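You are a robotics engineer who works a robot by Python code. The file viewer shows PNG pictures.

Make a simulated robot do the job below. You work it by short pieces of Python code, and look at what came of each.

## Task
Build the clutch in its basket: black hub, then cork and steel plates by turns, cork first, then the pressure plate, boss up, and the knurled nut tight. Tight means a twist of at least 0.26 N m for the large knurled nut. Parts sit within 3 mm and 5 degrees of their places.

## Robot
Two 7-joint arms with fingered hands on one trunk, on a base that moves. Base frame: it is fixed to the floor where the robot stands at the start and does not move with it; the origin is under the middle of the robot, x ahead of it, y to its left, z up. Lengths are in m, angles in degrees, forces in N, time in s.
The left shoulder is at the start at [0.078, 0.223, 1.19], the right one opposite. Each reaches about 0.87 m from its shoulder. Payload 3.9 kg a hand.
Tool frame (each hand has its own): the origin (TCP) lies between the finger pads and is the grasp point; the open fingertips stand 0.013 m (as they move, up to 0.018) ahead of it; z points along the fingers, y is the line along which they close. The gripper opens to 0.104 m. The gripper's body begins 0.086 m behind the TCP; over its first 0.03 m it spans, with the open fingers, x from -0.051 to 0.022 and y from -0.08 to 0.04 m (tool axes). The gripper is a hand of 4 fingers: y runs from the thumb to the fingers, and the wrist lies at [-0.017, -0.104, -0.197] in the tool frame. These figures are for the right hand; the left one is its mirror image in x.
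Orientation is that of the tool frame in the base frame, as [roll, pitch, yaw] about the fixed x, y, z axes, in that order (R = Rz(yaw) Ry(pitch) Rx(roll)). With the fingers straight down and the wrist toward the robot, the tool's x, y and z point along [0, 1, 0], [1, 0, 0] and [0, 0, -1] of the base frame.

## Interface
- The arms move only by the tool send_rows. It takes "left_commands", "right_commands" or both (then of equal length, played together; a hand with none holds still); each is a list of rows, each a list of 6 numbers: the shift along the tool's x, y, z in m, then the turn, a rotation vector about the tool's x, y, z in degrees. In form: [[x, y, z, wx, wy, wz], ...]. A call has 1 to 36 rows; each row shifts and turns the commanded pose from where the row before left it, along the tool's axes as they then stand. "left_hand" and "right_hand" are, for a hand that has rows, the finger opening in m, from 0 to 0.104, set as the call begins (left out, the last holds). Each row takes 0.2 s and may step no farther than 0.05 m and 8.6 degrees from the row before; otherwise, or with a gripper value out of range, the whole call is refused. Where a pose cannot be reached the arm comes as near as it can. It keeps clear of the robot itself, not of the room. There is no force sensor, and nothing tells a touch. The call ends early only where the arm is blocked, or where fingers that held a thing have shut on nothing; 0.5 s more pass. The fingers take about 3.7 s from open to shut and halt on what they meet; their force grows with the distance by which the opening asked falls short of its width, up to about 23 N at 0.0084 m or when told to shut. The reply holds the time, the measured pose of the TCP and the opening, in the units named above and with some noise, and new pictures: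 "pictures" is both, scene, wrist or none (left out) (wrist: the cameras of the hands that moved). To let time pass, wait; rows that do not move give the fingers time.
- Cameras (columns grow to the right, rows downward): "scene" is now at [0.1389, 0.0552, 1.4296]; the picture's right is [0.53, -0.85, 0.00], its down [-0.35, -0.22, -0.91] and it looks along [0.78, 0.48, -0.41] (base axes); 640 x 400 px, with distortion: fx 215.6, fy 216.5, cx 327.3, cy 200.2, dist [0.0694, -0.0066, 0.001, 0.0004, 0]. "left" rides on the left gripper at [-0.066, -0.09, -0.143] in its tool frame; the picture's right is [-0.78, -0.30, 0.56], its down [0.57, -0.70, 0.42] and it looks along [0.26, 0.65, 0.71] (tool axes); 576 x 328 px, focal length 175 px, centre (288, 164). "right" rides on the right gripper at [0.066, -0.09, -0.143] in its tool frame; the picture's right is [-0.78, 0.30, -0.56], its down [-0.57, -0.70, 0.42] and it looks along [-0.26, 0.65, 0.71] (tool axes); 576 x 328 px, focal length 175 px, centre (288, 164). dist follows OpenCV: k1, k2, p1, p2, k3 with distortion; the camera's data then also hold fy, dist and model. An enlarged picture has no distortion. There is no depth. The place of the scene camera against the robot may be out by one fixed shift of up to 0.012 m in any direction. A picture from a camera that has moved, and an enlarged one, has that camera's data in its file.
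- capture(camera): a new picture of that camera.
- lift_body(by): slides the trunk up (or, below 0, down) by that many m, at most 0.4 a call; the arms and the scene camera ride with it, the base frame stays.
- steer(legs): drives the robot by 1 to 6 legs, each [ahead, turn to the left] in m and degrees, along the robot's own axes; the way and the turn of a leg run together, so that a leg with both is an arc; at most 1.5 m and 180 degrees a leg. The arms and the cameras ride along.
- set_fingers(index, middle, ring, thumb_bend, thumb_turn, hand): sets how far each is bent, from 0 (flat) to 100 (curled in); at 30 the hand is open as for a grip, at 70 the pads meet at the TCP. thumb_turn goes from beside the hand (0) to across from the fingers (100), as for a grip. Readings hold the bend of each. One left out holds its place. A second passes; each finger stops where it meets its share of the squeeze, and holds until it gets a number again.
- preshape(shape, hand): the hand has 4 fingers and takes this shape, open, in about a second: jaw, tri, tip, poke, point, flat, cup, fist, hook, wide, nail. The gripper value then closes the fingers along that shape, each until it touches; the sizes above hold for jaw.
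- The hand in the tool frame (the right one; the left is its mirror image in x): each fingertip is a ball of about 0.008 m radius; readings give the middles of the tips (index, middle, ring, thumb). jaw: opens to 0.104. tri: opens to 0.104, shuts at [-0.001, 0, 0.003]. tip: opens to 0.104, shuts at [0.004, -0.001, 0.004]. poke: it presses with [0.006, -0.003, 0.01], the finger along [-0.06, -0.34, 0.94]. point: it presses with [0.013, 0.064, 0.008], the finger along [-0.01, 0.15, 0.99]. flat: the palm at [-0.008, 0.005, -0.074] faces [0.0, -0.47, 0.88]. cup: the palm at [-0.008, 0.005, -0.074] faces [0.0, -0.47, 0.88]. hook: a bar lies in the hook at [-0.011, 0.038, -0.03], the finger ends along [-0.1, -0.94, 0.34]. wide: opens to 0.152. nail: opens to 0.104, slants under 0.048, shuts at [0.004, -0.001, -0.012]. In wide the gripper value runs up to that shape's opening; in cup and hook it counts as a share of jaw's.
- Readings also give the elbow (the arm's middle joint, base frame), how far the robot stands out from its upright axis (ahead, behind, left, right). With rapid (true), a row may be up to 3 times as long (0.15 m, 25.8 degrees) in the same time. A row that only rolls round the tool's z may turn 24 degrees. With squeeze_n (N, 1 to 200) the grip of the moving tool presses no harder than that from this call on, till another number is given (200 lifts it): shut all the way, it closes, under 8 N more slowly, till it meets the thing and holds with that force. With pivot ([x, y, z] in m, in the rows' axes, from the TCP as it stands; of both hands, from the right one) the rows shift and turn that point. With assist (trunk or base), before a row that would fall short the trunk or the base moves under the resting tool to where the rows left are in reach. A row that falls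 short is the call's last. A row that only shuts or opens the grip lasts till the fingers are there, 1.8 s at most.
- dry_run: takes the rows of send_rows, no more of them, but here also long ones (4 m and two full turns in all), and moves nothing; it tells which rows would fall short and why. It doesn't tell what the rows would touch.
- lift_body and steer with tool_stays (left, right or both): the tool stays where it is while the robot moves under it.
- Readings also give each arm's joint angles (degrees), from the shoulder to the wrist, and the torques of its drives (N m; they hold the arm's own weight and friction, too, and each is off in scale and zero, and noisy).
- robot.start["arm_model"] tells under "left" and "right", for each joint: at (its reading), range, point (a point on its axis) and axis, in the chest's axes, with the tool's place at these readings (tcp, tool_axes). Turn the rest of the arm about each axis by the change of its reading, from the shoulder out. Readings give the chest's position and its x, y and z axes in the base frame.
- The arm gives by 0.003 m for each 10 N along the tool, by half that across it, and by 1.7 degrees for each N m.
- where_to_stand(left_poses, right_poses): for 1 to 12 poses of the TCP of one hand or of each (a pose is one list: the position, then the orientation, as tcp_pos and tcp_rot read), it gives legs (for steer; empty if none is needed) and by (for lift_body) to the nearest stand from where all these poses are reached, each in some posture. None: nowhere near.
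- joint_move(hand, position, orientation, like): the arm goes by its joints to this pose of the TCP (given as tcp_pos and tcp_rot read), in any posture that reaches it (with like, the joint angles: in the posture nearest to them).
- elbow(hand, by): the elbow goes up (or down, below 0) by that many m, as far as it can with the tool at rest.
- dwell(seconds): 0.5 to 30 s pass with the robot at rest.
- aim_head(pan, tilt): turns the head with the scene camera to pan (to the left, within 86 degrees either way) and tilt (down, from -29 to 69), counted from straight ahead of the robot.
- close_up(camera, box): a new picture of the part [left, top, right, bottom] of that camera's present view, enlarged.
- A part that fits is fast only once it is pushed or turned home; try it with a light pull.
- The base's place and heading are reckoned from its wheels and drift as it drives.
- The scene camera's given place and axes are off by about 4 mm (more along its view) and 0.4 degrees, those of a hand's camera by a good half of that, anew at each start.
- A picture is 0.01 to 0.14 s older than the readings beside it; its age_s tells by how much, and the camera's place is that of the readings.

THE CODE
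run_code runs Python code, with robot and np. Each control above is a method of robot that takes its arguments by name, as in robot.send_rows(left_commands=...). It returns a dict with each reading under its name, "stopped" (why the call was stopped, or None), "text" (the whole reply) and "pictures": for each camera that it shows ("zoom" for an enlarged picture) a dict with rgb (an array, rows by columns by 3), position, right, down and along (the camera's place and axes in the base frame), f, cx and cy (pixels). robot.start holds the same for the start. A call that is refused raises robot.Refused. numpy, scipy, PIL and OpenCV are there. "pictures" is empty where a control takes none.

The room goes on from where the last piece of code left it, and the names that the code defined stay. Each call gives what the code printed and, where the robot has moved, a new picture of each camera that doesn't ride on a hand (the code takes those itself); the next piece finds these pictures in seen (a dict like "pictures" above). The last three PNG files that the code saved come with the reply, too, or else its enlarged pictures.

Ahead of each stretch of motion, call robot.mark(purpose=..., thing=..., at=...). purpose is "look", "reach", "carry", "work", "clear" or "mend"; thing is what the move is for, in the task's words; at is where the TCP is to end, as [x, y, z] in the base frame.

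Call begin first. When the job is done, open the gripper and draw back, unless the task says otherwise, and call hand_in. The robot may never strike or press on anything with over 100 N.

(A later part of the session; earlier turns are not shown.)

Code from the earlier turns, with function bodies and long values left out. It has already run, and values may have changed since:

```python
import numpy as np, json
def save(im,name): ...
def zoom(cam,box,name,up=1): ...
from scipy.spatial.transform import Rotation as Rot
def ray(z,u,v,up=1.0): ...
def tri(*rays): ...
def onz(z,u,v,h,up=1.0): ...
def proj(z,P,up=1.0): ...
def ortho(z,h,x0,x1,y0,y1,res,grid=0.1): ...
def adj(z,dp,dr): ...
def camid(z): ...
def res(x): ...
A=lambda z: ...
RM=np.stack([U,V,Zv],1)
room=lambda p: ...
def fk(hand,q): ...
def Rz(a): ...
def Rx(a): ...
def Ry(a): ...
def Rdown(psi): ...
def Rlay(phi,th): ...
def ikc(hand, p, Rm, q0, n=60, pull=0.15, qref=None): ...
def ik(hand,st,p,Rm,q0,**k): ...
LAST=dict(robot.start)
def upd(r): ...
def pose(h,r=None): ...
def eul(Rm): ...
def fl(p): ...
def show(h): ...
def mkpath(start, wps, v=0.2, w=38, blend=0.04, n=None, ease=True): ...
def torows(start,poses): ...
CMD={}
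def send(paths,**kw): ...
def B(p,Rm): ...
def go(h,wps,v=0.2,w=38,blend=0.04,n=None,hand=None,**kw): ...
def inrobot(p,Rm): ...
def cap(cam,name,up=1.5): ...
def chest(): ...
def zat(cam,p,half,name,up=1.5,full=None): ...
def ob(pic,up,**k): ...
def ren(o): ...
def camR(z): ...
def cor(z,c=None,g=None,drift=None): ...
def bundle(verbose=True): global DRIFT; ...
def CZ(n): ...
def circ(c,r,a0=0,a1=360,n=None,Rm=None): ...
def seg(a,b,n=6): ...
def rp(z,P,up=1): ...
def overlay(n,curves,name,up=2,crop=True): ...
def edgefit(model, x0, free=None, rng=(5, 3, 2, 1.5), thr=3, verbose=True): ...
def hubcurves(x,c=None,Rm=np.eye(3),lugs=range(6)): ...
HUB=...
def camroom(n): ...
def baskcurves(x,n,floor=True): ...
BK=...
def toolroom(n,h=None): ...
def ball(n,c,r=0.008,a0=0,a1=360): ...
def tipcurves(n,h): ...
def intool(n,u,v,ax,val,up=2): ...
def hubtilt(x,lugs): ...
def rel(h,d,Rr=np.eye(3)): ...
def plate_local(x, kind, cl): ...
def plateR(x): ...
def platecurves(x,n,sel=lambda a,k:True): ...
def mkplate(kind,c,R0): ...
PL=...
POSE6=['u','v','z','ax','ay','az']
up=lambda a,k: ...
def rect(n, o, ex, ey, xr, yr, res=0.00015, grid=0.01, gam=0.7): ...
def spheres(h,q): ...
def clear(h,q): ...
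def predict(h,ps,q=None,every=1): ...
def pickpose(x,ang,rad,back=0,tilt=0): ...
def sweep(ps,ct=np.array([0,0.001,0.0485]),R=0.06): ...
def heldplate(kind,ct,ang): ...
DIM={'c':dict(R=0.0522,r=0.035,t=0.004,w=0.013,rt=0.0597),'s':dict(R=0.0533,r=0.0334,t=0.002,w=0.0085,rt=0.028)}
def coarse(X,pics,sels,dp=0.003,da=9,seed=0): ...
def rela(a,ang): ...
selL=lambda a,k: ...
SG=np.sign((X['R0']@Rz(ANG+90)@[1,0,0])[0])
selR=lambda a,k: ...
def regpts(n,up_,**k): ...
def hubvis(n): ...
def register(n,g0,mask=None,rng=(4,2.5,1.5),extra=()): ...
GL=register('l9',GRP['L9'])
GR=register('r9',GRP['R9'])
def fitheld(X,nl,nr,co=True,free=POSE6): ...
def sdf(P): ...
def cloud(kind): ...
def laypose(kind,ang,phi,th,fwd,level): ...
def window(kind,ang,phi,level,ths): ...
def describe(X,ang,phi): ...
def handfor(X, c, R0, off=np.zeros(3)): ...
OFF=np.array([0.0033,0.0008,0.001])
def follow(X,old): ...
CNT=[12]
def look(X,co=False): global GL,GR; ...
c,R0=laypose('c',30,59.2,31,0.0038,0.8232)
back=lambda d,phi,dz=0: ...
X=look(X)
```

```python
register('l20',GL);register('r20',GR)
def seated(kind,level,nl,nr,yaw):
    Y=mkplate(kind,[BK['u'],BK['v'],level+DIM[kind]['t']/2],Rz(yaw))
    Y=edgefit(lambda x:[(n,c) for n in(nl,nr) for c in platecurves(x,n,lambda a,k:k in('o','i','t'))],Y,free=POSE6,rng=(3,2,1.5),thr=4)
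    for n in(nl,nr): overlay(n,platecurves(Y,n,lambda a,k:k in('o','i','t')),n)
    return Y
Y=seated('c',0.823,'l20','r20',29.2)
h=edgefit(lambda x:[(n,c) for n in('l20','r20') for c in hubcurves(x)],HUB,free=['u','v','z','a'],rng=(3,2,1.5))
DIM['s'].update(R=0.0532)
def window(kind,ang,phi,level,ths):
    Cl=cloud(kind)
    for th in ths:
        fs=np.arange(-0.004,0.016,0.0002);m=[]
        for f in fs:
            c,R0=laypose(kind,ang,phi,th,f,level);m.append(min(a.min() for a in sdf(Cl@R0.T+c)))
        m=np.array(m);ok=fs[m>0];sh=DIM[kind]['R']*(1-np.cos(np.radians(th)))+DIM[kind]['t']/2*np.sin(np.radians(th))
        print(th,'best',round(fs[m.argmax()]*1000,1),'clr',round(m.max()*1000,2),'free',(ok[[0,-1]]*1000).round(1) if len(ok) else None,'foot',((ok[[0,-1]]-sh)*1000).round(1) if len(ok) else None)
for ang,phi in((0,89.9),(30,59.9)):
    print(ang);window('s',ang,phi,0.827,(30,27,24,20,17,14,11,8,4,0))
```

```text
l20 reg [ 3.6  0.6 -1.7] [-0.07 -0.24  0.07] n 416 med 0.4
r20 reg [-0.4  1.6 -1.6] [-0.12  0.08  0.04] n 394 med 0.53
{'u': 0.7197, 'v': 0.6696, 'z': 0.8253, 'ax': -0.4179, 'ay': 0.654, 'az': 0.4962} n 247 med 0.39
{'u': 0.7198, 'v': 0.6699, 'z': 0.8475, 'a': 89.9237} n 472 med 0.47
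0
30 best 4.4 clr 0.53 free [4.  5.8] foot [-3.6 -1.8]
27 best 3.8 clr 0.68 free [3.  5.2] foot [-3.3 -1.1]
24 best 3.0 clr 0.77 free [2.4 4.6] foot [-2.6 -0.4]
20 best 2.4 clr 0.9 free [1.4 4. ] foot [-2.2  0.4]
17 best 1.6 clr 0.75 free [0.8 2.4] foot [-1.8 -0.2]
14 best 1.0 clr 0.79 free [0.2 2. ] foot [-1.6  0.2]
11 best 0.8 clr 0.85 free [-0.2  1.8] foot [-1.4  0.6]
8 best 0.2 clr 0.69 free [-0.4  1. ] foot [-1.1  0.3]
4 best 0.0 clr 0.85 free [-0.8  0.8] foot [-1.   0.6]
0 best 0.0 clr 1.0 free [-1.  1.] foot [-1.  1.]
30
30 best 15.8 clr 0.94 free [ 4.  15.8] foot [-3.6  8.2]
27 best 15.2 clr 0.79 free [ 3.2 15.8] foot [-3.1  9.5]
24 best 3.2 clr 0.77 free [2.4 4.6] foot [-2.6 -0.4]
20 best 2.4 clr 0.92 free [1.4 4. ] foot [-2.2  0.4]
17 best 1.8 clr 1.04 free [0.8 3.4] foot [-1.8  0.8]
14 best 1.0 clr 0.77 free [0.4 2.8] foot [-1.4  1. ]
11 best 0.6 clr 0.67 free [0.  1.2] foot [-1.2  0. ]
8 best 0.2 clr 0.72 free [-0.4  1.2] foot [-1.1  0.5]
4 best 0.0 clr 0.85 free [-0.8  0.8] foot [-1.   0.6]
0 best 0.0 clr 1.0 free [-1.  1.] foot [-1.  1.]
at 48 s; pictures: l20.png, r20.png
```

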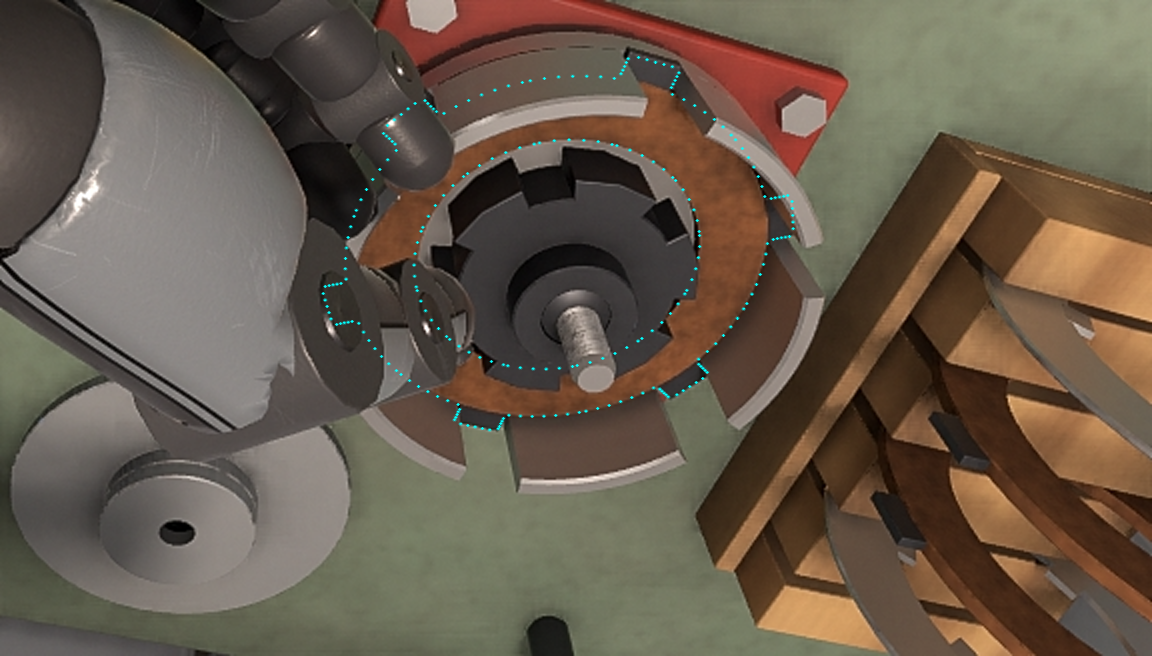

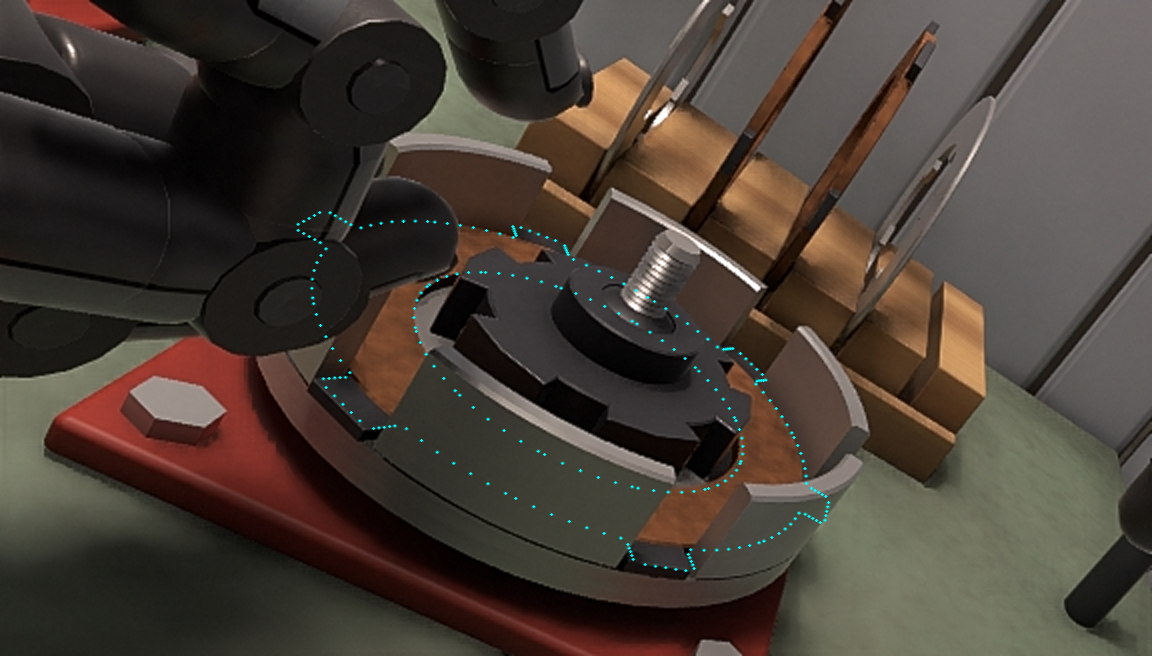

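```python
PIN=np.array([0.0003,0.0008,0.0035]);TRK=np.array([-0.0008,0.002,0])
PL['S2'].update(u=0.7746,v=0.8186,z=0.859,ax=-0.3)
pk=pickpose(PL['S2'],0,0.046);pre=pickpose(PL['S2'],0,0.046,0.024);print(pk)
p,Rm=room(CMD['left'][0]),RM.T@CMD['left'][1]
def between(Ra,Rb,s): return Ra@Rot.from_rotvec(s*Rot.from_matrix(Ra.T@Rb).as_rotvec()).as_matrix()
ps=mkpath(CMD['left'],[B([0.70,0.65,0.935],between(Rm,pk[1],0.25)),B([0.765,0.79,0.96],between(Rm,pk[1],0.92)),B(pre[0]+TRK,pre[1])],v=0.15,w=40,blend=0.04)
q=predict('left',ps+[B(*pk)],every=3);print(len(ps),robot.dry_run(left_commands=torows(CMD['left'],ps))['text'])
lay=(np.array([0.684,0.650,0.912]),Rlay(29.9,24))
ps2=mkpath(B(*pk),[B(pk[0]+[0.001,0,0.07],pk[1]),B(pk[0]+[0.005,-0.11,0.085],between(pk[1],lay[1],0.15)),B(*lay)],v=0.1,blend=0.03)
INRACK=['S1','C1','C2'];sweep(ps2,R=0.054);q=predict('left',ps2+[B(lay[0]+[-0.03,-0.017,-0.033],lay[1])],q,every=3)
```

```text
(array([0.7735, 0.8186, 0.9085]), array([[ 0.0166,  0.9998,  0.0055],
       [ 0.9998, -0.0166, -0.0053],
       [-0.0052,  0.0055, -1.    ]]))
0 [ 34.  47. -82. 125.  15. -89. -73.] 0.0 elbow [0.34 0.69 1.12] {'side': 0.236, 'back': 0.159, 'stud': 0.103, 'cyl': 0.066, 'poster': 0.026, 'arm': 0.064}
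3 [ 33.  48. -67. 126.  27. -89. -64.] 0.0 elbow [0.34 0.69 1.12] {'side': 0.205, 'back': 0.156, 'stud': 0.104, 'cyl': 0.113, 'poster': 0.025, 'arm': 0.07}
6 [ 31.  47. -53. 122.  38. -86. -54.] 0.0 elbow [0.34 0.69 1.12] {'side': 0.171, 'back': 0.157, 'stud': 0.102, 'cyl': 0.16, 'poster': 0.026, 'arm': 0.067}
9 [ 29.  45. -42. 115.  46. -82. -45.] 0.0 elbow [0.34 0.68 1.11] {'side': 0.144, 'back': 0.163, 'stud': 0.095, 'cyl': 0.175, 'poster': 0.028, 'arm': 0.096}
12 [ 28.  42. -32. 107.  51. -78. -34.] 0.0 elbow [0.34 0.68 1.11] {'side': 0.124, 'back': 0.119, 'stud': 0.086, 'cyl': 0.168, 'poster': 0.032, 'arm': 0.146}
15 [ 28.  38. -24.  98.  54. -73. -23.] 0.0 elbow [0.35 0.67 1.1 ] {'side': 0.113, 'back': 0.063, 'stud': 0.078, 'cyl': 0.157, 'poster': 0.037, 'arm': 0.203}
18 [ 28.  35. -20.  88.  55. -67. -19.] 0.0 elbow [0.37 0.66 1.09] {'side': 0.11, 'back': 0.02, 'stud': 0.06, 'cyl': 0.146, 'poster': 0.034, 'arm': 0.24}
19 [ 28.  34. -22.  85.  54. -64. -21.] 0.0 elbow [0.37 0.66 1.09] {'side': 0.109, 'back': 0.023, 'stud': 0.05, 'cyl': 0.141, 'poster': 0.038, 'arm': 0.229}
19 every row is in reach
left fingertips at the last pose, as now bent (base frame): [[1.081, 0.321, 0.929], [1.091, 0.337, 0.93], [1.089, 0.361, 0.998], [1.06, 0.345, 0.93]]
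[(27, 812), (27, 825), (28, 845), (28, 862), (27, 873), (26, 879), (26, 882), (28, 885), (33, 888), (36, 889), (38, 888), (35, 886), (31, 883), (27, 881), (23, 879), (20, 877), (18, 876), (17, 875), (16, 874), (16, 874), (17, 874), (18, 874), (20, 874), (23, 874), (24, 873), (27, 873), (31, 871), (34, 870), (35, 869)]
0 [ 28.  34. -21.  86.  54. -65. -20.] 0.0 elbow [0.37 0.66 1.09] {'side': 0.109, 'back': 0.023, 'stud': 0.053, 'cyl': 0.142, 'poster': 0.037, 'arm': 0.231}
3 [ 29.  36. -20.  91.  55. -70. -17.] 0.0 elbow [0.37 0.67 1.1 ] {'side': 0.108, 'back': 0.025, 'stud': 0.074, 'cyl': 0.152, 'poster': 0.034, 'arm': 0.247}
6 [ 28.  37. -23. 101.  53. -74. -17.] 0.0 elbow [0.36 0.67 1.1 ] {'side': 0.103, 'back': 0.072, 'stud': 0.083, 'cyl': 0.154, 'poster': 0.038, 'arm': 0.204}
9 [ 28.  38. -28. 110.  49. -76. -19.] 0.0 elbow [0.36 0.67 1.1 ] {'side': 0.1, 'back': 0.133, 'stud': 0.09, 'cyl': 0.153, 'poster': 0.039, 'arm': 0.148}
12 [ 28.  41. -35. 115.  48. -77. -32.] 0.0 elbow [0.34 0.67 1.1 ] {'side': 0.114, 'back': 0.168, 'stud': 0.096, 'cyl': 0.165, 'poster': 0.033, 'arm': 0.112}
15 [ 28.  46. -41. 119.  46. -76. -47.] 0.0 elbow [0.33 0.68 1.11] {'side': 0.137, 'back': 0.162, 'stud': 0.103, 'cyl': 0.18, 'poster': 0.028, 'arm': 0.086}
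18 [ 28.  51. -49. 124.  41. -75. -62.] 0.0 elbow [0.31 0.69 1.13] {'side': 0.166, 'back': 0.155, 'stud': 0.111, 'cyl': 0.174, 'poster': 0.026, 'arm': 0.076}
21 [ 28.  56. -57. 128.  34. -72. -76.] 0.0 elbow [0.3  0.7  1.14] {'side': 0.199, 'back': 0.149, 'stud': 0.101, 'cyl': 0.132, 'poster': 0.028, 'arm': 0.084}
24 [ 27.  60. -65. 131.  24. -69. -90.] 0.0 elbow [0.28 0.7  1.15] {'side': 0.233, 'back': 0.145, 'stud': 0.09, 'cyl': 0.09, 'poster': 0.033, 'arm': 0.108}
27 [  27.   64.  -73.  132.   14.  -66. -103.] 0.0 elbow [0.26 0.7  1.17] {'side': 0.262, 'back': 0.143, 'stud': 0.084, 'cyl': 0.054, 'poster': 0.041, 'arm': 0.135}
29 [  21.   65.  -77.  131.    4.  -63. -101.] 0.0 elbow [0.24 0.69 1.16] {'side': 0.296, 'back': 0.155, 'stud': 0.08, 'cyl': 0.006, 'poster': 0.044, 'arm': 0.144}
at 48 s; pictures: scene
```

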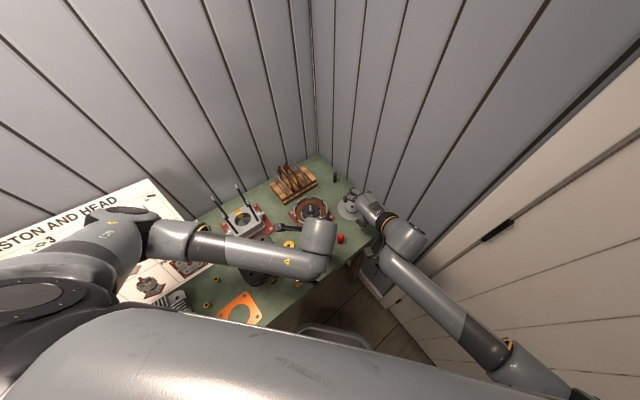

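```python
robot.mark(purpose='reach',thing='steel plate',at=fl(RM@pk[0]))
send({'left':ps},left_hand=0.012);show('left');print(LAST['left_fingertips'],LAST['left_shape'])
def rackview(n,x,tag):
    nl,nr='l'+tag,'r'+tag
    zat('right',[x['u'],0.81,0.905],0.055,nr,2)['grp']='r9';zat('left',[x['u'],0.815,0.885],0.065,nl,2)
    x=edgefit(lambda x:[(nl,c) for c in platecurves(x,nl,up)],x,free=['u','v','ax'],thr=2)
    overlay(nl,platecurves(x,nl),nl);im=overlay(nr,platecurves(x,nr),nr);save(255*(im/255.)**0.7,nr+'.png');return x
x=rackview('S2',PL['S2'],'21')
```

```text
left err mm(room) [ 0.1 -1.1  1.3] deg [0.1  0.32 0.15]
left t 52.0 room [0.7727 0.8196 0.9338] base [1.0761 0.3329 0.9338] [180.0, 0.2, 59.7] gap 0.013 
  q [28.4, 34.2, -19.9, 87.6, 53.7, -67.4, -19.2] elbow [0.37  0.66  1.088] tq [9.77, 5.32, 7.43, 7.96, -0.82, 0.83, 0.1]
[[-0.0075, 0.0136, 0.0039], [0.011, 0.0145, 0.0039], [0.0297, -0.0068, -0.0537], [0.0001, -0.0148, 0.0021]] tri
{'u': 0.7743, 'v': 0.8183, 'ax': -0.7444} n 113 med 0.48
at 52 s; pictures: scene, l21.png, r21.png
```

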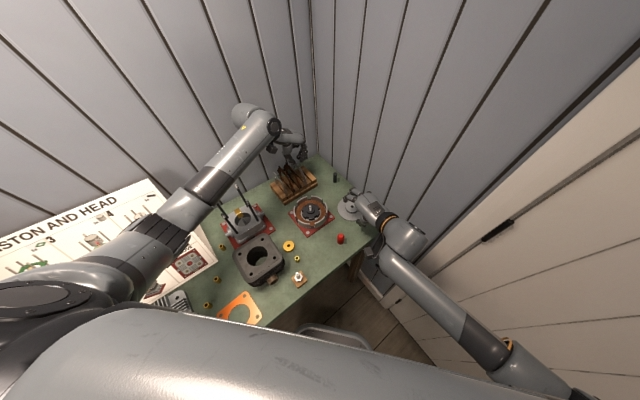

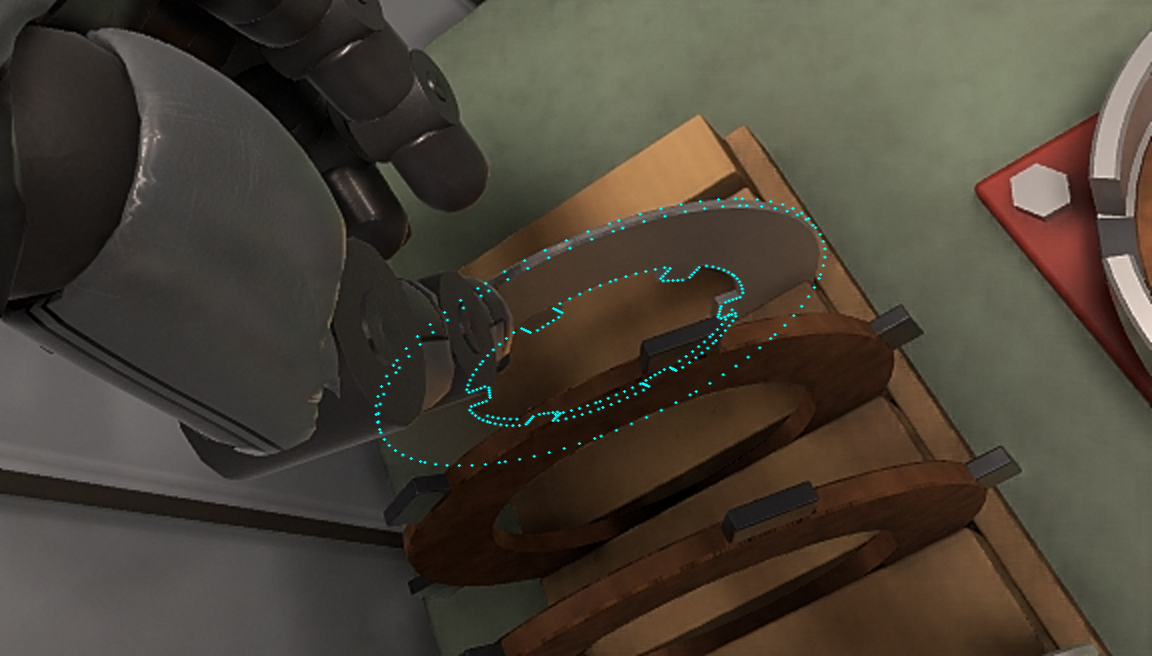

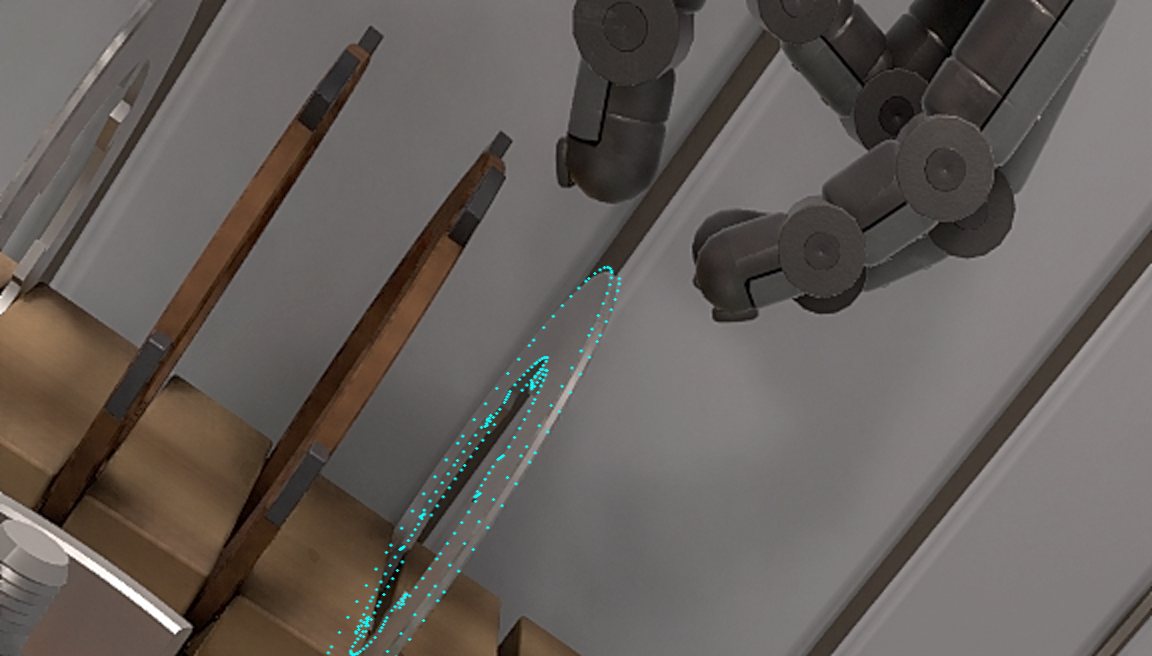

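```python
go('left',[rel('left',[0.0015,-0.0006,-0.0248])],v=0.04)
go('left',[rel('left',[0.0,0,0])],n=1,hand=0.0,squeeze_n=22)
show('left');print(LAST['left_fingertips'])
x=rackview('S2',x,'22')
```

```text
left err mm(room) [ 0.4 -0.3 -0.4] deg [0.   0.22 0.35]
left err mm(room) [ 0.8 -0.5 -0.6] deg [0.   0.22 0.35]
left t 55.4 room [0.7749 0.8196 0.9071] base [1.078  0.3318 0.9071] [179.9, 0.3, 59.9] gap 0.0 
  q [27.8, 32.9, -20.9, 84.7, 53.3, -64.4, -21.1] elbow [0.373 0.653 1.085] tq [11.01, 4.83, 8.16, 8.45, -0.61, 0.89, 0.07]
[[-0.007, 0.006, 0.0037], [0.0108, 0.0057, 0.0037], [0.0298, -0.0068, -0.0612], [0.0004, -0.0073, 0.0018]]
{'u': 0.7742, 'v': 0.8149, 'ax': -9.1643} n 63 med 0.67
at 55 s; pictures: scene, l22.png, r22.png
```

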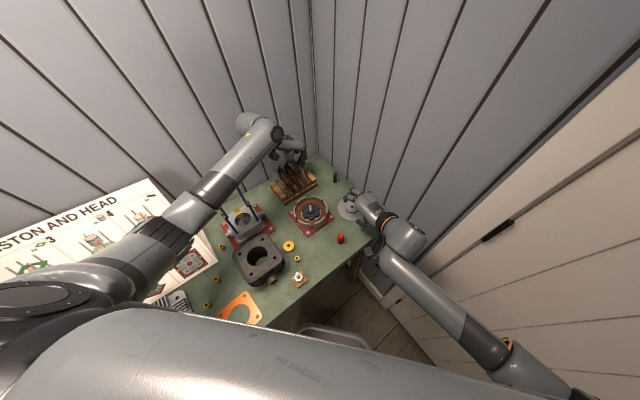

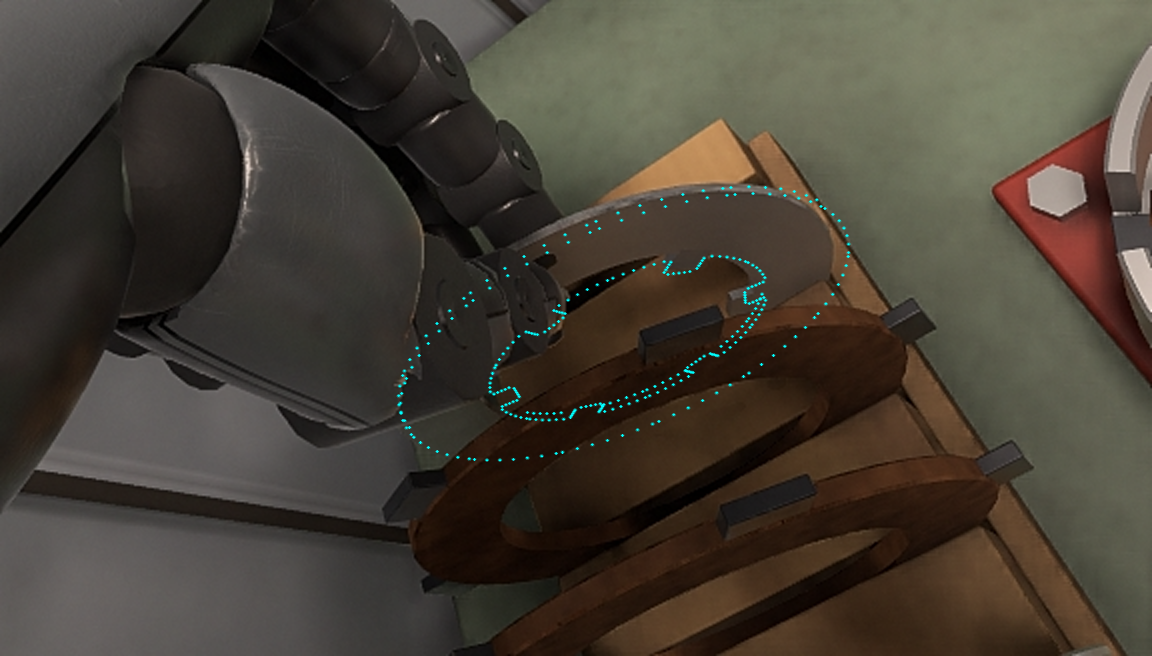

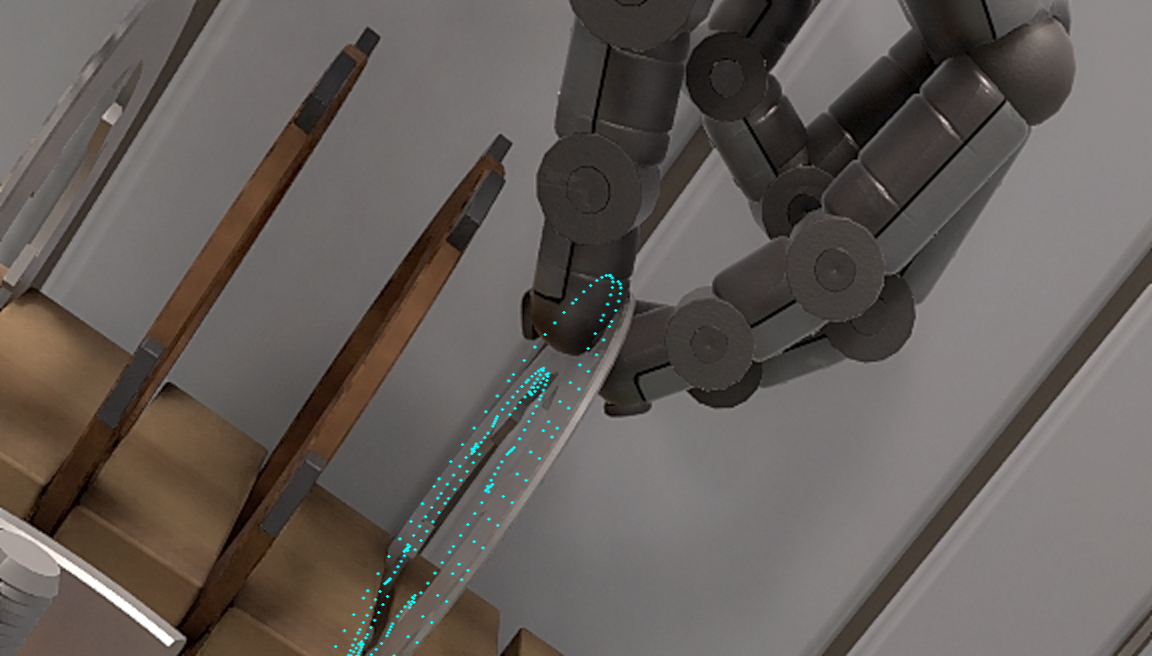

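```python
p,Rm=room(CMD['left'][0]),RM.T@CMD['left'][1]
lay=(np.array([0.6815,0.651,0.912]),Rlay(29.9,24))
ps2=mkpath(CMD['left'],[B(p+[-0.002,0,0.07],Rm),B(p+[0.003,-0.11,0.09],between(Rm,lay[1],0.15)),B(*lay)],v=0.1,blend=0.03);sweep(ps2,R=0.054)
robot.mark(purpose='carry',thing='steel plate',at=fl(RM@[0.6815,0.651,0.879]))
send({'left':ps2});show('left');print(LAST['left_fingertips'])
ANG=0
selR=lambda a,k:40<SG*rela(a,ANG) or SG*rela(a,ANG)<-120
zat('right',[0.71,0.665,0.865],0.075,'r23',2);zat('left',[0.72,0.67,0.86],0.075,'l23',2)
register('l23',GL,rng=(6,4,2.5,1.5));register('r23',GR)
X=fitheld(heldplate('s',[0.001,0.001,0.051],0),'l23','r23');X['tool']=toolroom(None,'left');describe(X,0,29.9)
```

```text
[(28, 811), (27, 824), (26, 844), (26, 861), (24, 873), (24, 880), (24, 883), (26, 887), (31, 891), (35, 893), (36, 892), (34, 890), (29, 887), (25, 884), (22, 882), (19, 880), (17, 878), (15, 877), (15, 876), (15, 876), (16, 875), (18, 875), (20, 875), (21, 874), (23, 874), (26, 873), (30, 871), (33, 870), (35, 869)]
left err mm(room) [ 0.3 -1.8  2.1] deg [-0.03  0.45  0.1 ]
left t 61.6 room [0.6818 0.6492 0.9141] base [0.9131 0.2293 0.9141] [-114.4, 0.2, -89.5] gap 0.0 
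  q [26.8, 64.7, -73.4, 132.8, 13.4, -66.1, -104.5] elbow [0.262 0.701 1.167] tq [5.35, 4.81, 7.81, 6.55, -1.92, 0.36, 0.02]
[[-0.0062, 0.0067, 0.0034], [0.0108, 0.0057, 0.0037], [0.0298, -0.0044, -0.0641], [0.0004, -0.0073, 0.0018]]
l23 reg [3.  1.  0.3] [-0.04 -0.24  0.07] n 242 med 0.47
r23 reg [-0.3  1.5 -1.9] [-0.05  0.1   0.06] n 454 med 0.51
coarse [ 0.0038  0.0013 -0.0013 -4.0712  0.8136 -0.9267] -205.8
{'u': 0.728, 'v': 0.6719, 'z': 0.8866, 'ax': -2.4948, 'ay': -1.4826, 'az': -1.8903} n 276 med 0.62
fwd 7.9 left -2.6 z 0.8866 yaw -2.7 roll -5.8 tilt 27.0 low 0.8611 clr [np.float64(14.1), np.float64(26.3)]
at 62 s; pictures: scene, l23.png, r23.png
```

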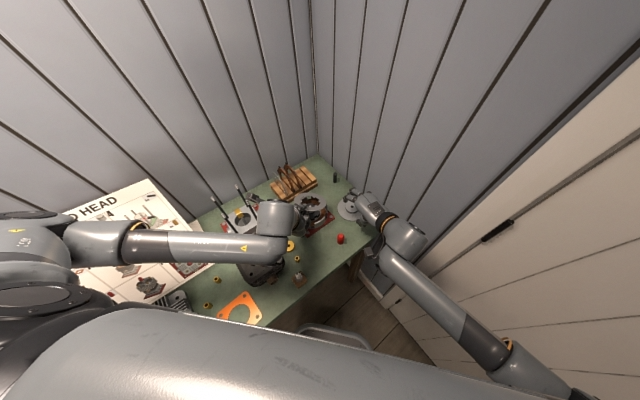

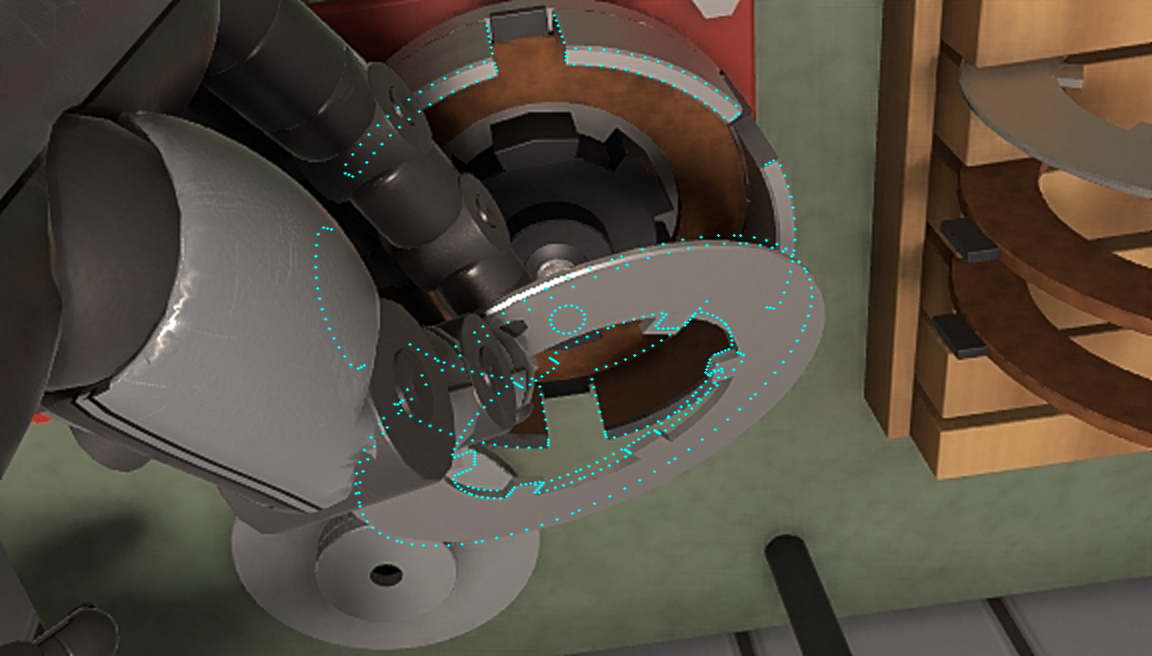

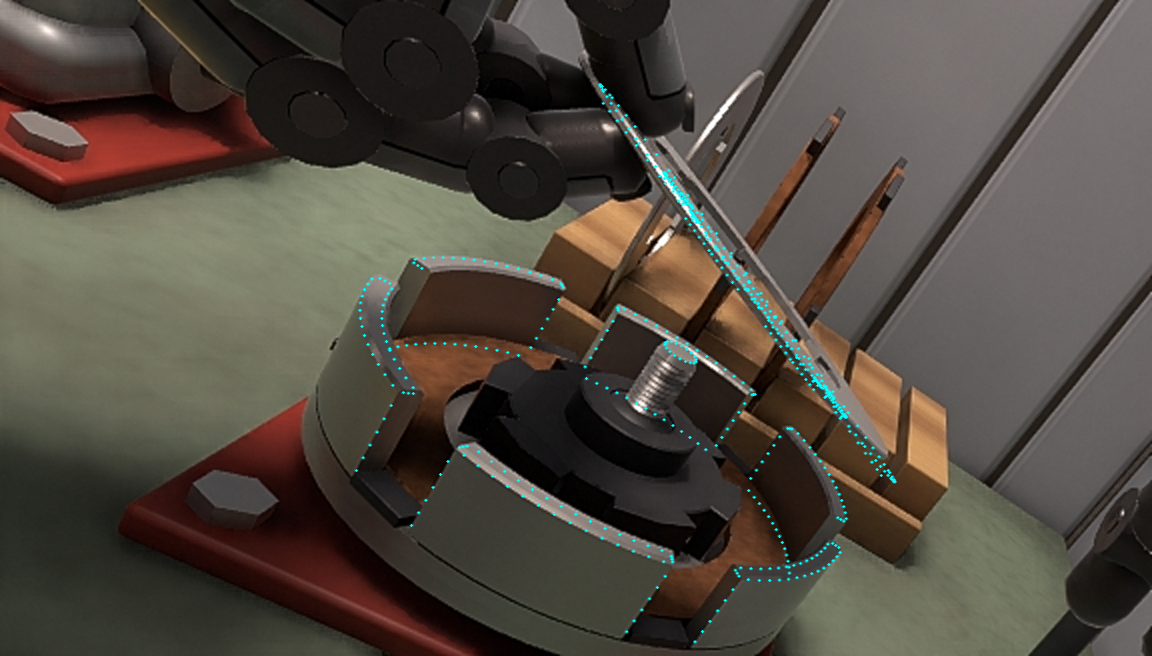

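```python
def refresh(X): return mkplate(X['kind'],[X['u'],X['v'],X['z']],plateR(X))
def firstfit(kind,ct,ang,nl,nr):
    X=heldplate(kind,ct,ang);X['u']+=OFF[0];X['v']+=OFF[1];X['z']+=OFF[2]
    X=refresh(coarse(X,[nl],[selL],dp=0.003))
    X=refresh(edgefit(lambda x:[(nl,c) for c in platecurves(x,nl,selL)],X,free=POSE6,rng=(3,2,1.5),thr=2))
    X=fitheld(X,nl,nr,False);X['tool']=toolroom(None,'left');return X
X=firstfit('s',[0.0,0.0,0.048],0,'l23','r23');describe(X,0,29.9)
X2=fitheld(X,'l23','r23',False,POSE6+['R','r','t','w','rt']);describe(X2,0,29.9)
```

```text
coarse [-0.0006 -0.0009 -0.003  -0.2803 -0.9125 -0.7507] -124.1
{'u': 0.7243, 'v': 0.6705, 'z': 0.8915, 'ax': 0.1214, 'ay': 0.0126, 'az': 0.072} n 218 med 0.13
{'u': 0.7235, 'v': 0.6704, 'z': 0.8924, 'ax': 0.0541, 'ay': 0.262, 'az': 0.1772} n 359 med 0.27
fwd 3.3 left -1.6 z 0.8924 yaw -0.4 roll -0.2 tilt 23.9 low 0.8699 clr [np.float64(23.2), np.float64(27.2)]
{'u': 0.7235, 'v': 0.6705, 'z': 0.8924, 'ax': 0.0392, 'ay': 0.1099, 'az': 0.0895, 'R': 0.0529, 'r': 0.0333, 't': 0.002, 'w': 0.0082, 'rt': 0.0279} n 361 med 0.18
fwd 3.3 left -1.6 z 0.8924 yaw -0.5 roll -0.3 tilt 23.8 low 0.8700 clr [np.float64(23.2), np.float64(27.2)]
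at 62 s; pictures: l23.png, r23.png
```

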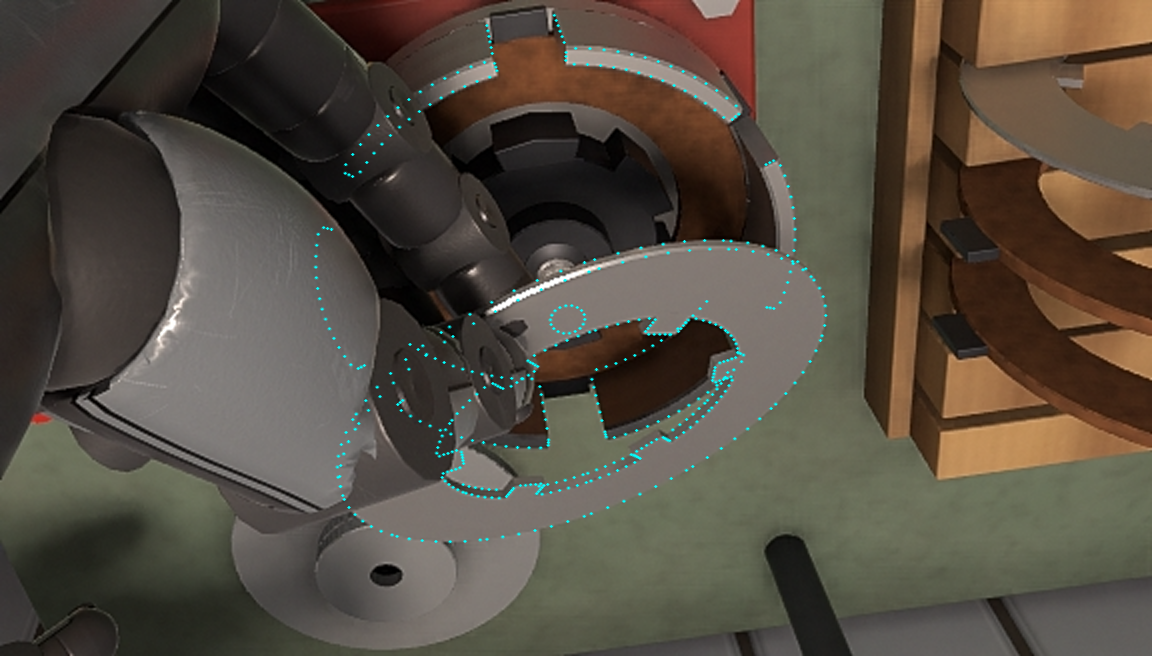

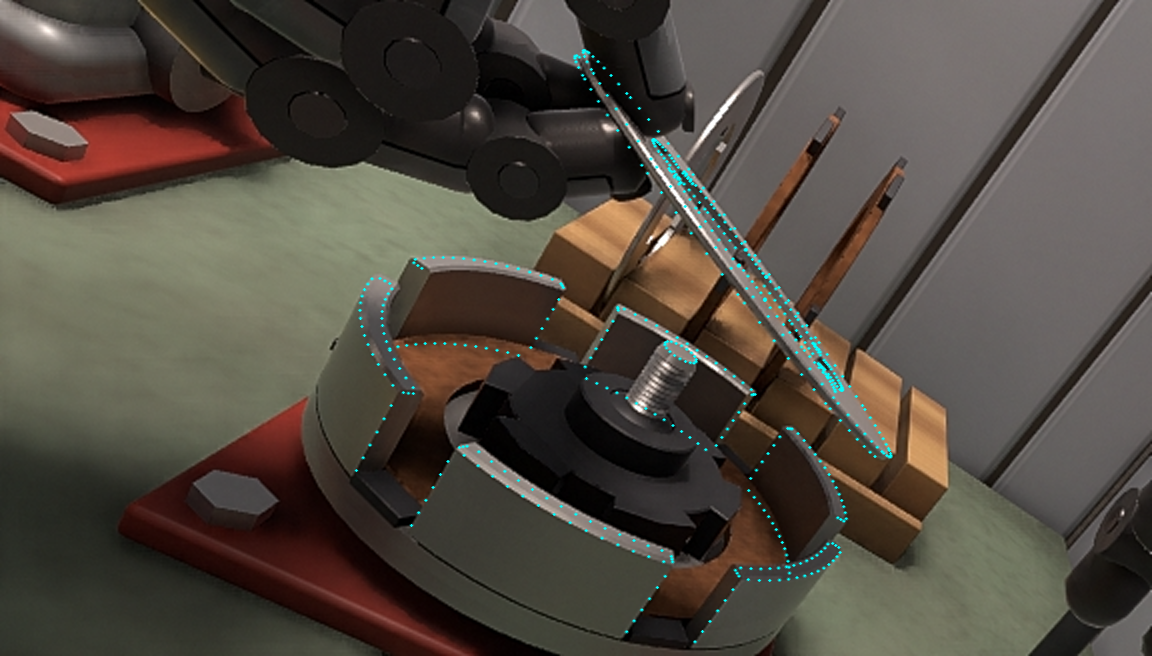

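```python
DIM['s']=dict(R=0.053,r=0.0333,t=0.002,w=0.0082,rt=0.0279)
X=refresh(X2);X['tool']=toolroom(None,'left')
p,Rm=toolroom(None,'left');p=p+OFF
def onplane(n,u,v,p0,nrm,up_=2):
    o,d=ray(CZ(n),u,v,up_);o=room(o);d=room(d);return o+d*((p0-o)@nrm)/(d@nrm)
J={k:Rm.T@(onplane('r23',u,v,p+Rm@[0.0195,0,0],Rm[:,0])-p) for k,(u,v) in dict(dip=(517,177),dipb=(497,217),pip=(317,112),pipb=(290,160),nail=(640,198)).items()}
print(J);ct=Rm.T@(np.array([X['u'],X['v'],X['z']])-p);print(ct)
def fingerclear(X,c,R0):
    p,Rm=toolroom(None,'left');p=p+OFF;Q=R0@plateR(X).T;p2=Q@(p-np.array([X['u'],X['v'],X['z']]))+c;R2=Q@Rm
    P=seg(J['dip']*[0,1,1]+[0.011,0,0],J['pip']*[0,1,1]+[0.011,0,0],6)@R2.T+p2
    return [(int(1000*np.hypot(a[0]-BK['u'],a[1]-BK['v'])),round(1000*float(a[2]-0.0083-0.847),1)) for a in P]
for th in(27,28,29,30): print(th,fingerclear(X,*laypose('s',0,29.9,th,0.005,0.827)))
```

```text
{'dip': array([ 0.0195,  0.0234, -0.0041]), 'dipb': array([ 0.0195,  0.0311, -0.0003]), 'pip': array([ 0.0195,  0.039 , -0.0277]), 'pipb': array([ 0.0195,  0.0478, -0.0243]), 'nail': array([0.0195, 0.009 , 0.0109])}
[0.0015 0.0027 0.0489]
27 [(52, 2.9), (57, 2.3), (63, 1.7), (69, 1.1), (74, 0.5), (80, -0.1)]
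28 [(52, 4.7), (57, 4.2), (63, 3.7), (69, 3.2), (74, 2.7), (80, 2.2)]
29 [(52, 6.4), (57, 6.1), (63, 5.7), (68, 5.3), (74, 4.9), (80, 4.5)]
30 [(52, 8.2), (57, 7.9), (63, 7.6), (68, 7.3), (74, 7.0), (79, 6.7)]
at 62 s; pictures: none, as the robot has not moved
```

```python
c,R0=laypose('s',0,29.9,28,0.0044,0.8272);c=c+[0,-0.0002,0]
go('left',[handfor(X,c+[0,0,0.026],R0,OFF),handfor(X,c+[0,0,0.009],R0,OFF)],v=0.04,w=15,blend=0.005)
X=look(follow(X,X['tool']));describe(X,0,29.9);print(clear('left',LAST['left_joint angles']))
```

```text
left err mm(room) [ 2.7 -1.7  2.4] deg [-0.29  0.04  0.03]
l16 reg [ 2.3  0.8 -1. ] [-0.04 -0.26  0.09] n 286 med 0.49
r16 reg [-0.4  1.3 -1.8] [-0.05  0.13  0.03] n 434 med 0.55
{'u': 0.7243, 'v': 0.6734, 'z': 0.8633, 'ax': 0.6171, 'ay': 1.0038, 'az': 0.4812} n 383 med 0.24
fwd 5.5 left 0.6 z 0.8633 yaw 0.4 roll 0.6 tilt 28.3 low 0.8373 clr [np.float64(0.2), np.float64(8.6)]
{'side': 0.261, 'back': 0.143, 'stud': 0.069, 'cyl': 0.043, 'poster': 0.036, 'arm': 0.138}
at 63 s; pictures: scene, l16.png, r16.png
```

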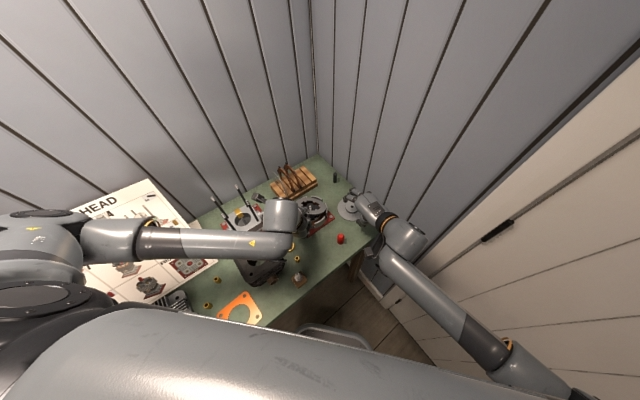

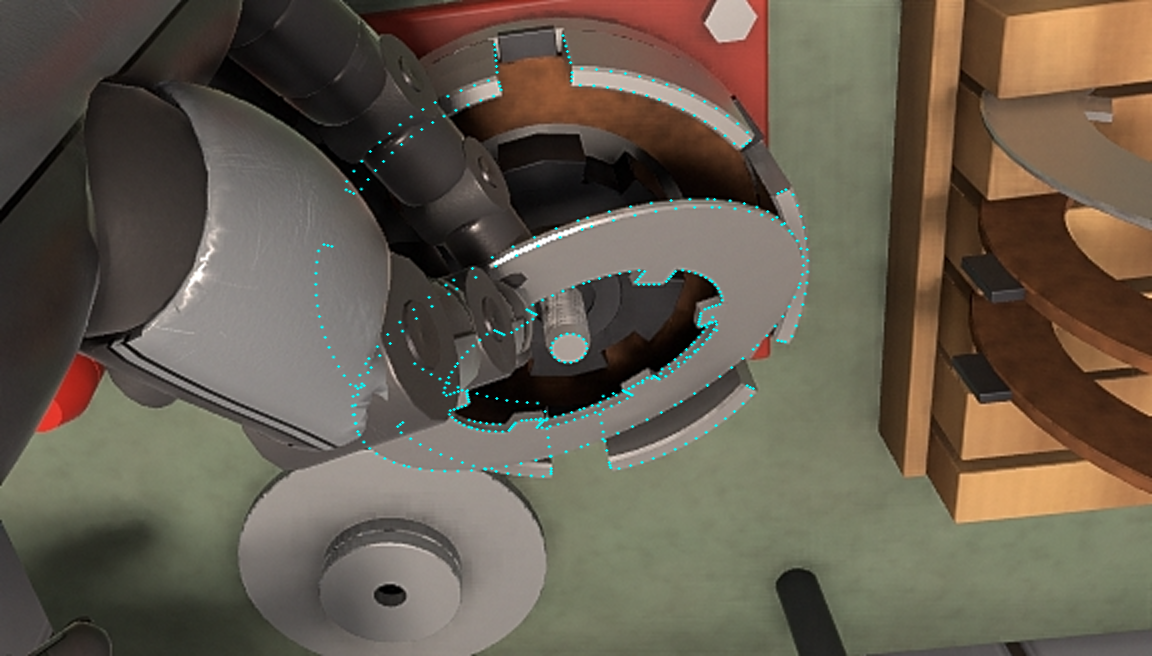

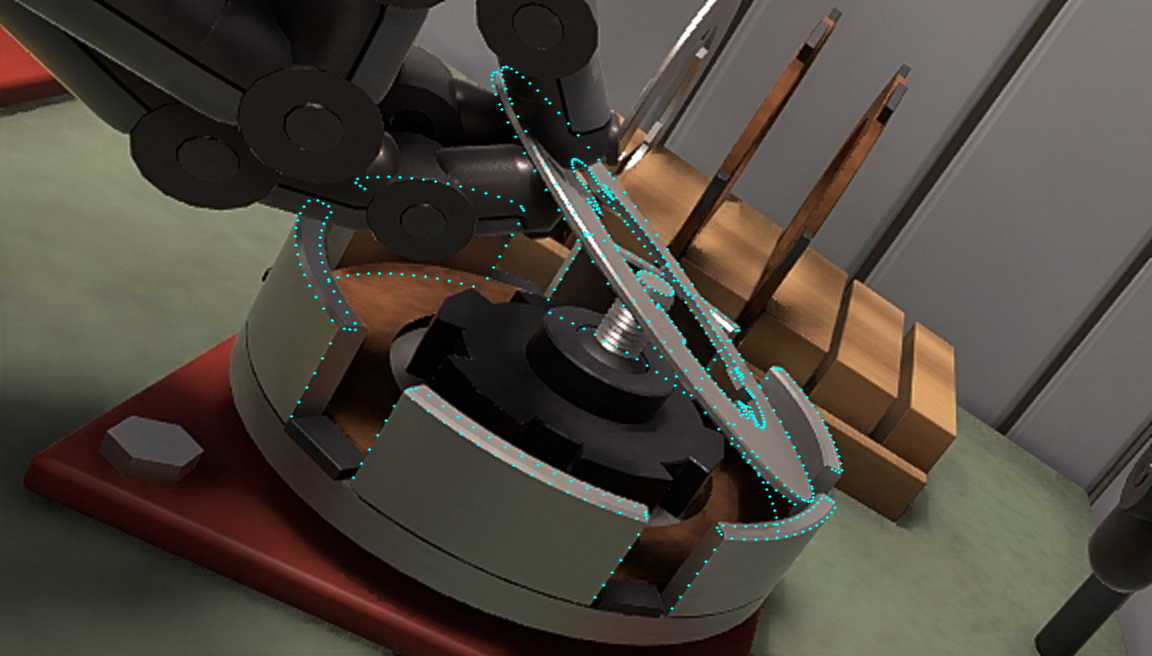

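```python
go('left',[handfor(X,c+[0,0,0.007],R0,OFF),handfor(X,c,R0,OFF)],v=0.02,w=10,blend=0.002)
X=look(follow(X,X['tool']));describe(X,0,29.9);print(clear('left',LAST['left_joint angles']))
zat('right',[0.59,0.61,0.89],0.08,'r24',1.5);
```

```text
left err mm(room) [ 1.6 -1.1  1.2] deg [-0.18  0.25 -0.14]
l17 reg [ 2.1 -0.2  0.5] [-0.05 -0.22  0.02] n 290 med 0.41
r17 reg [-0.9  1.2 -2. ] [-0.01  0.15 -0.12] n 366 med 0.7
{'u': 0.723, 'v': 0.6722, 'z': 0.8531, 'ax': -0.0134, 'ay': 0.0097, 'az': 0.2259} n 380 med 0.16
fwd 3.7 left 0.2 z 0.8531 yaw 0.1 roll 0.2 tilt 28.1 low 0.8272 clr [np.float64(0.8), np.float64(0.2)]
{'side': 0.263, 'back': 0.145, 'stud': 0.061, 'cyl': 0.037, 'poster': 0.036, 'arm': 0.138}
at 64 s; pictures: scene, l17.png, r17.png, r24.png
```

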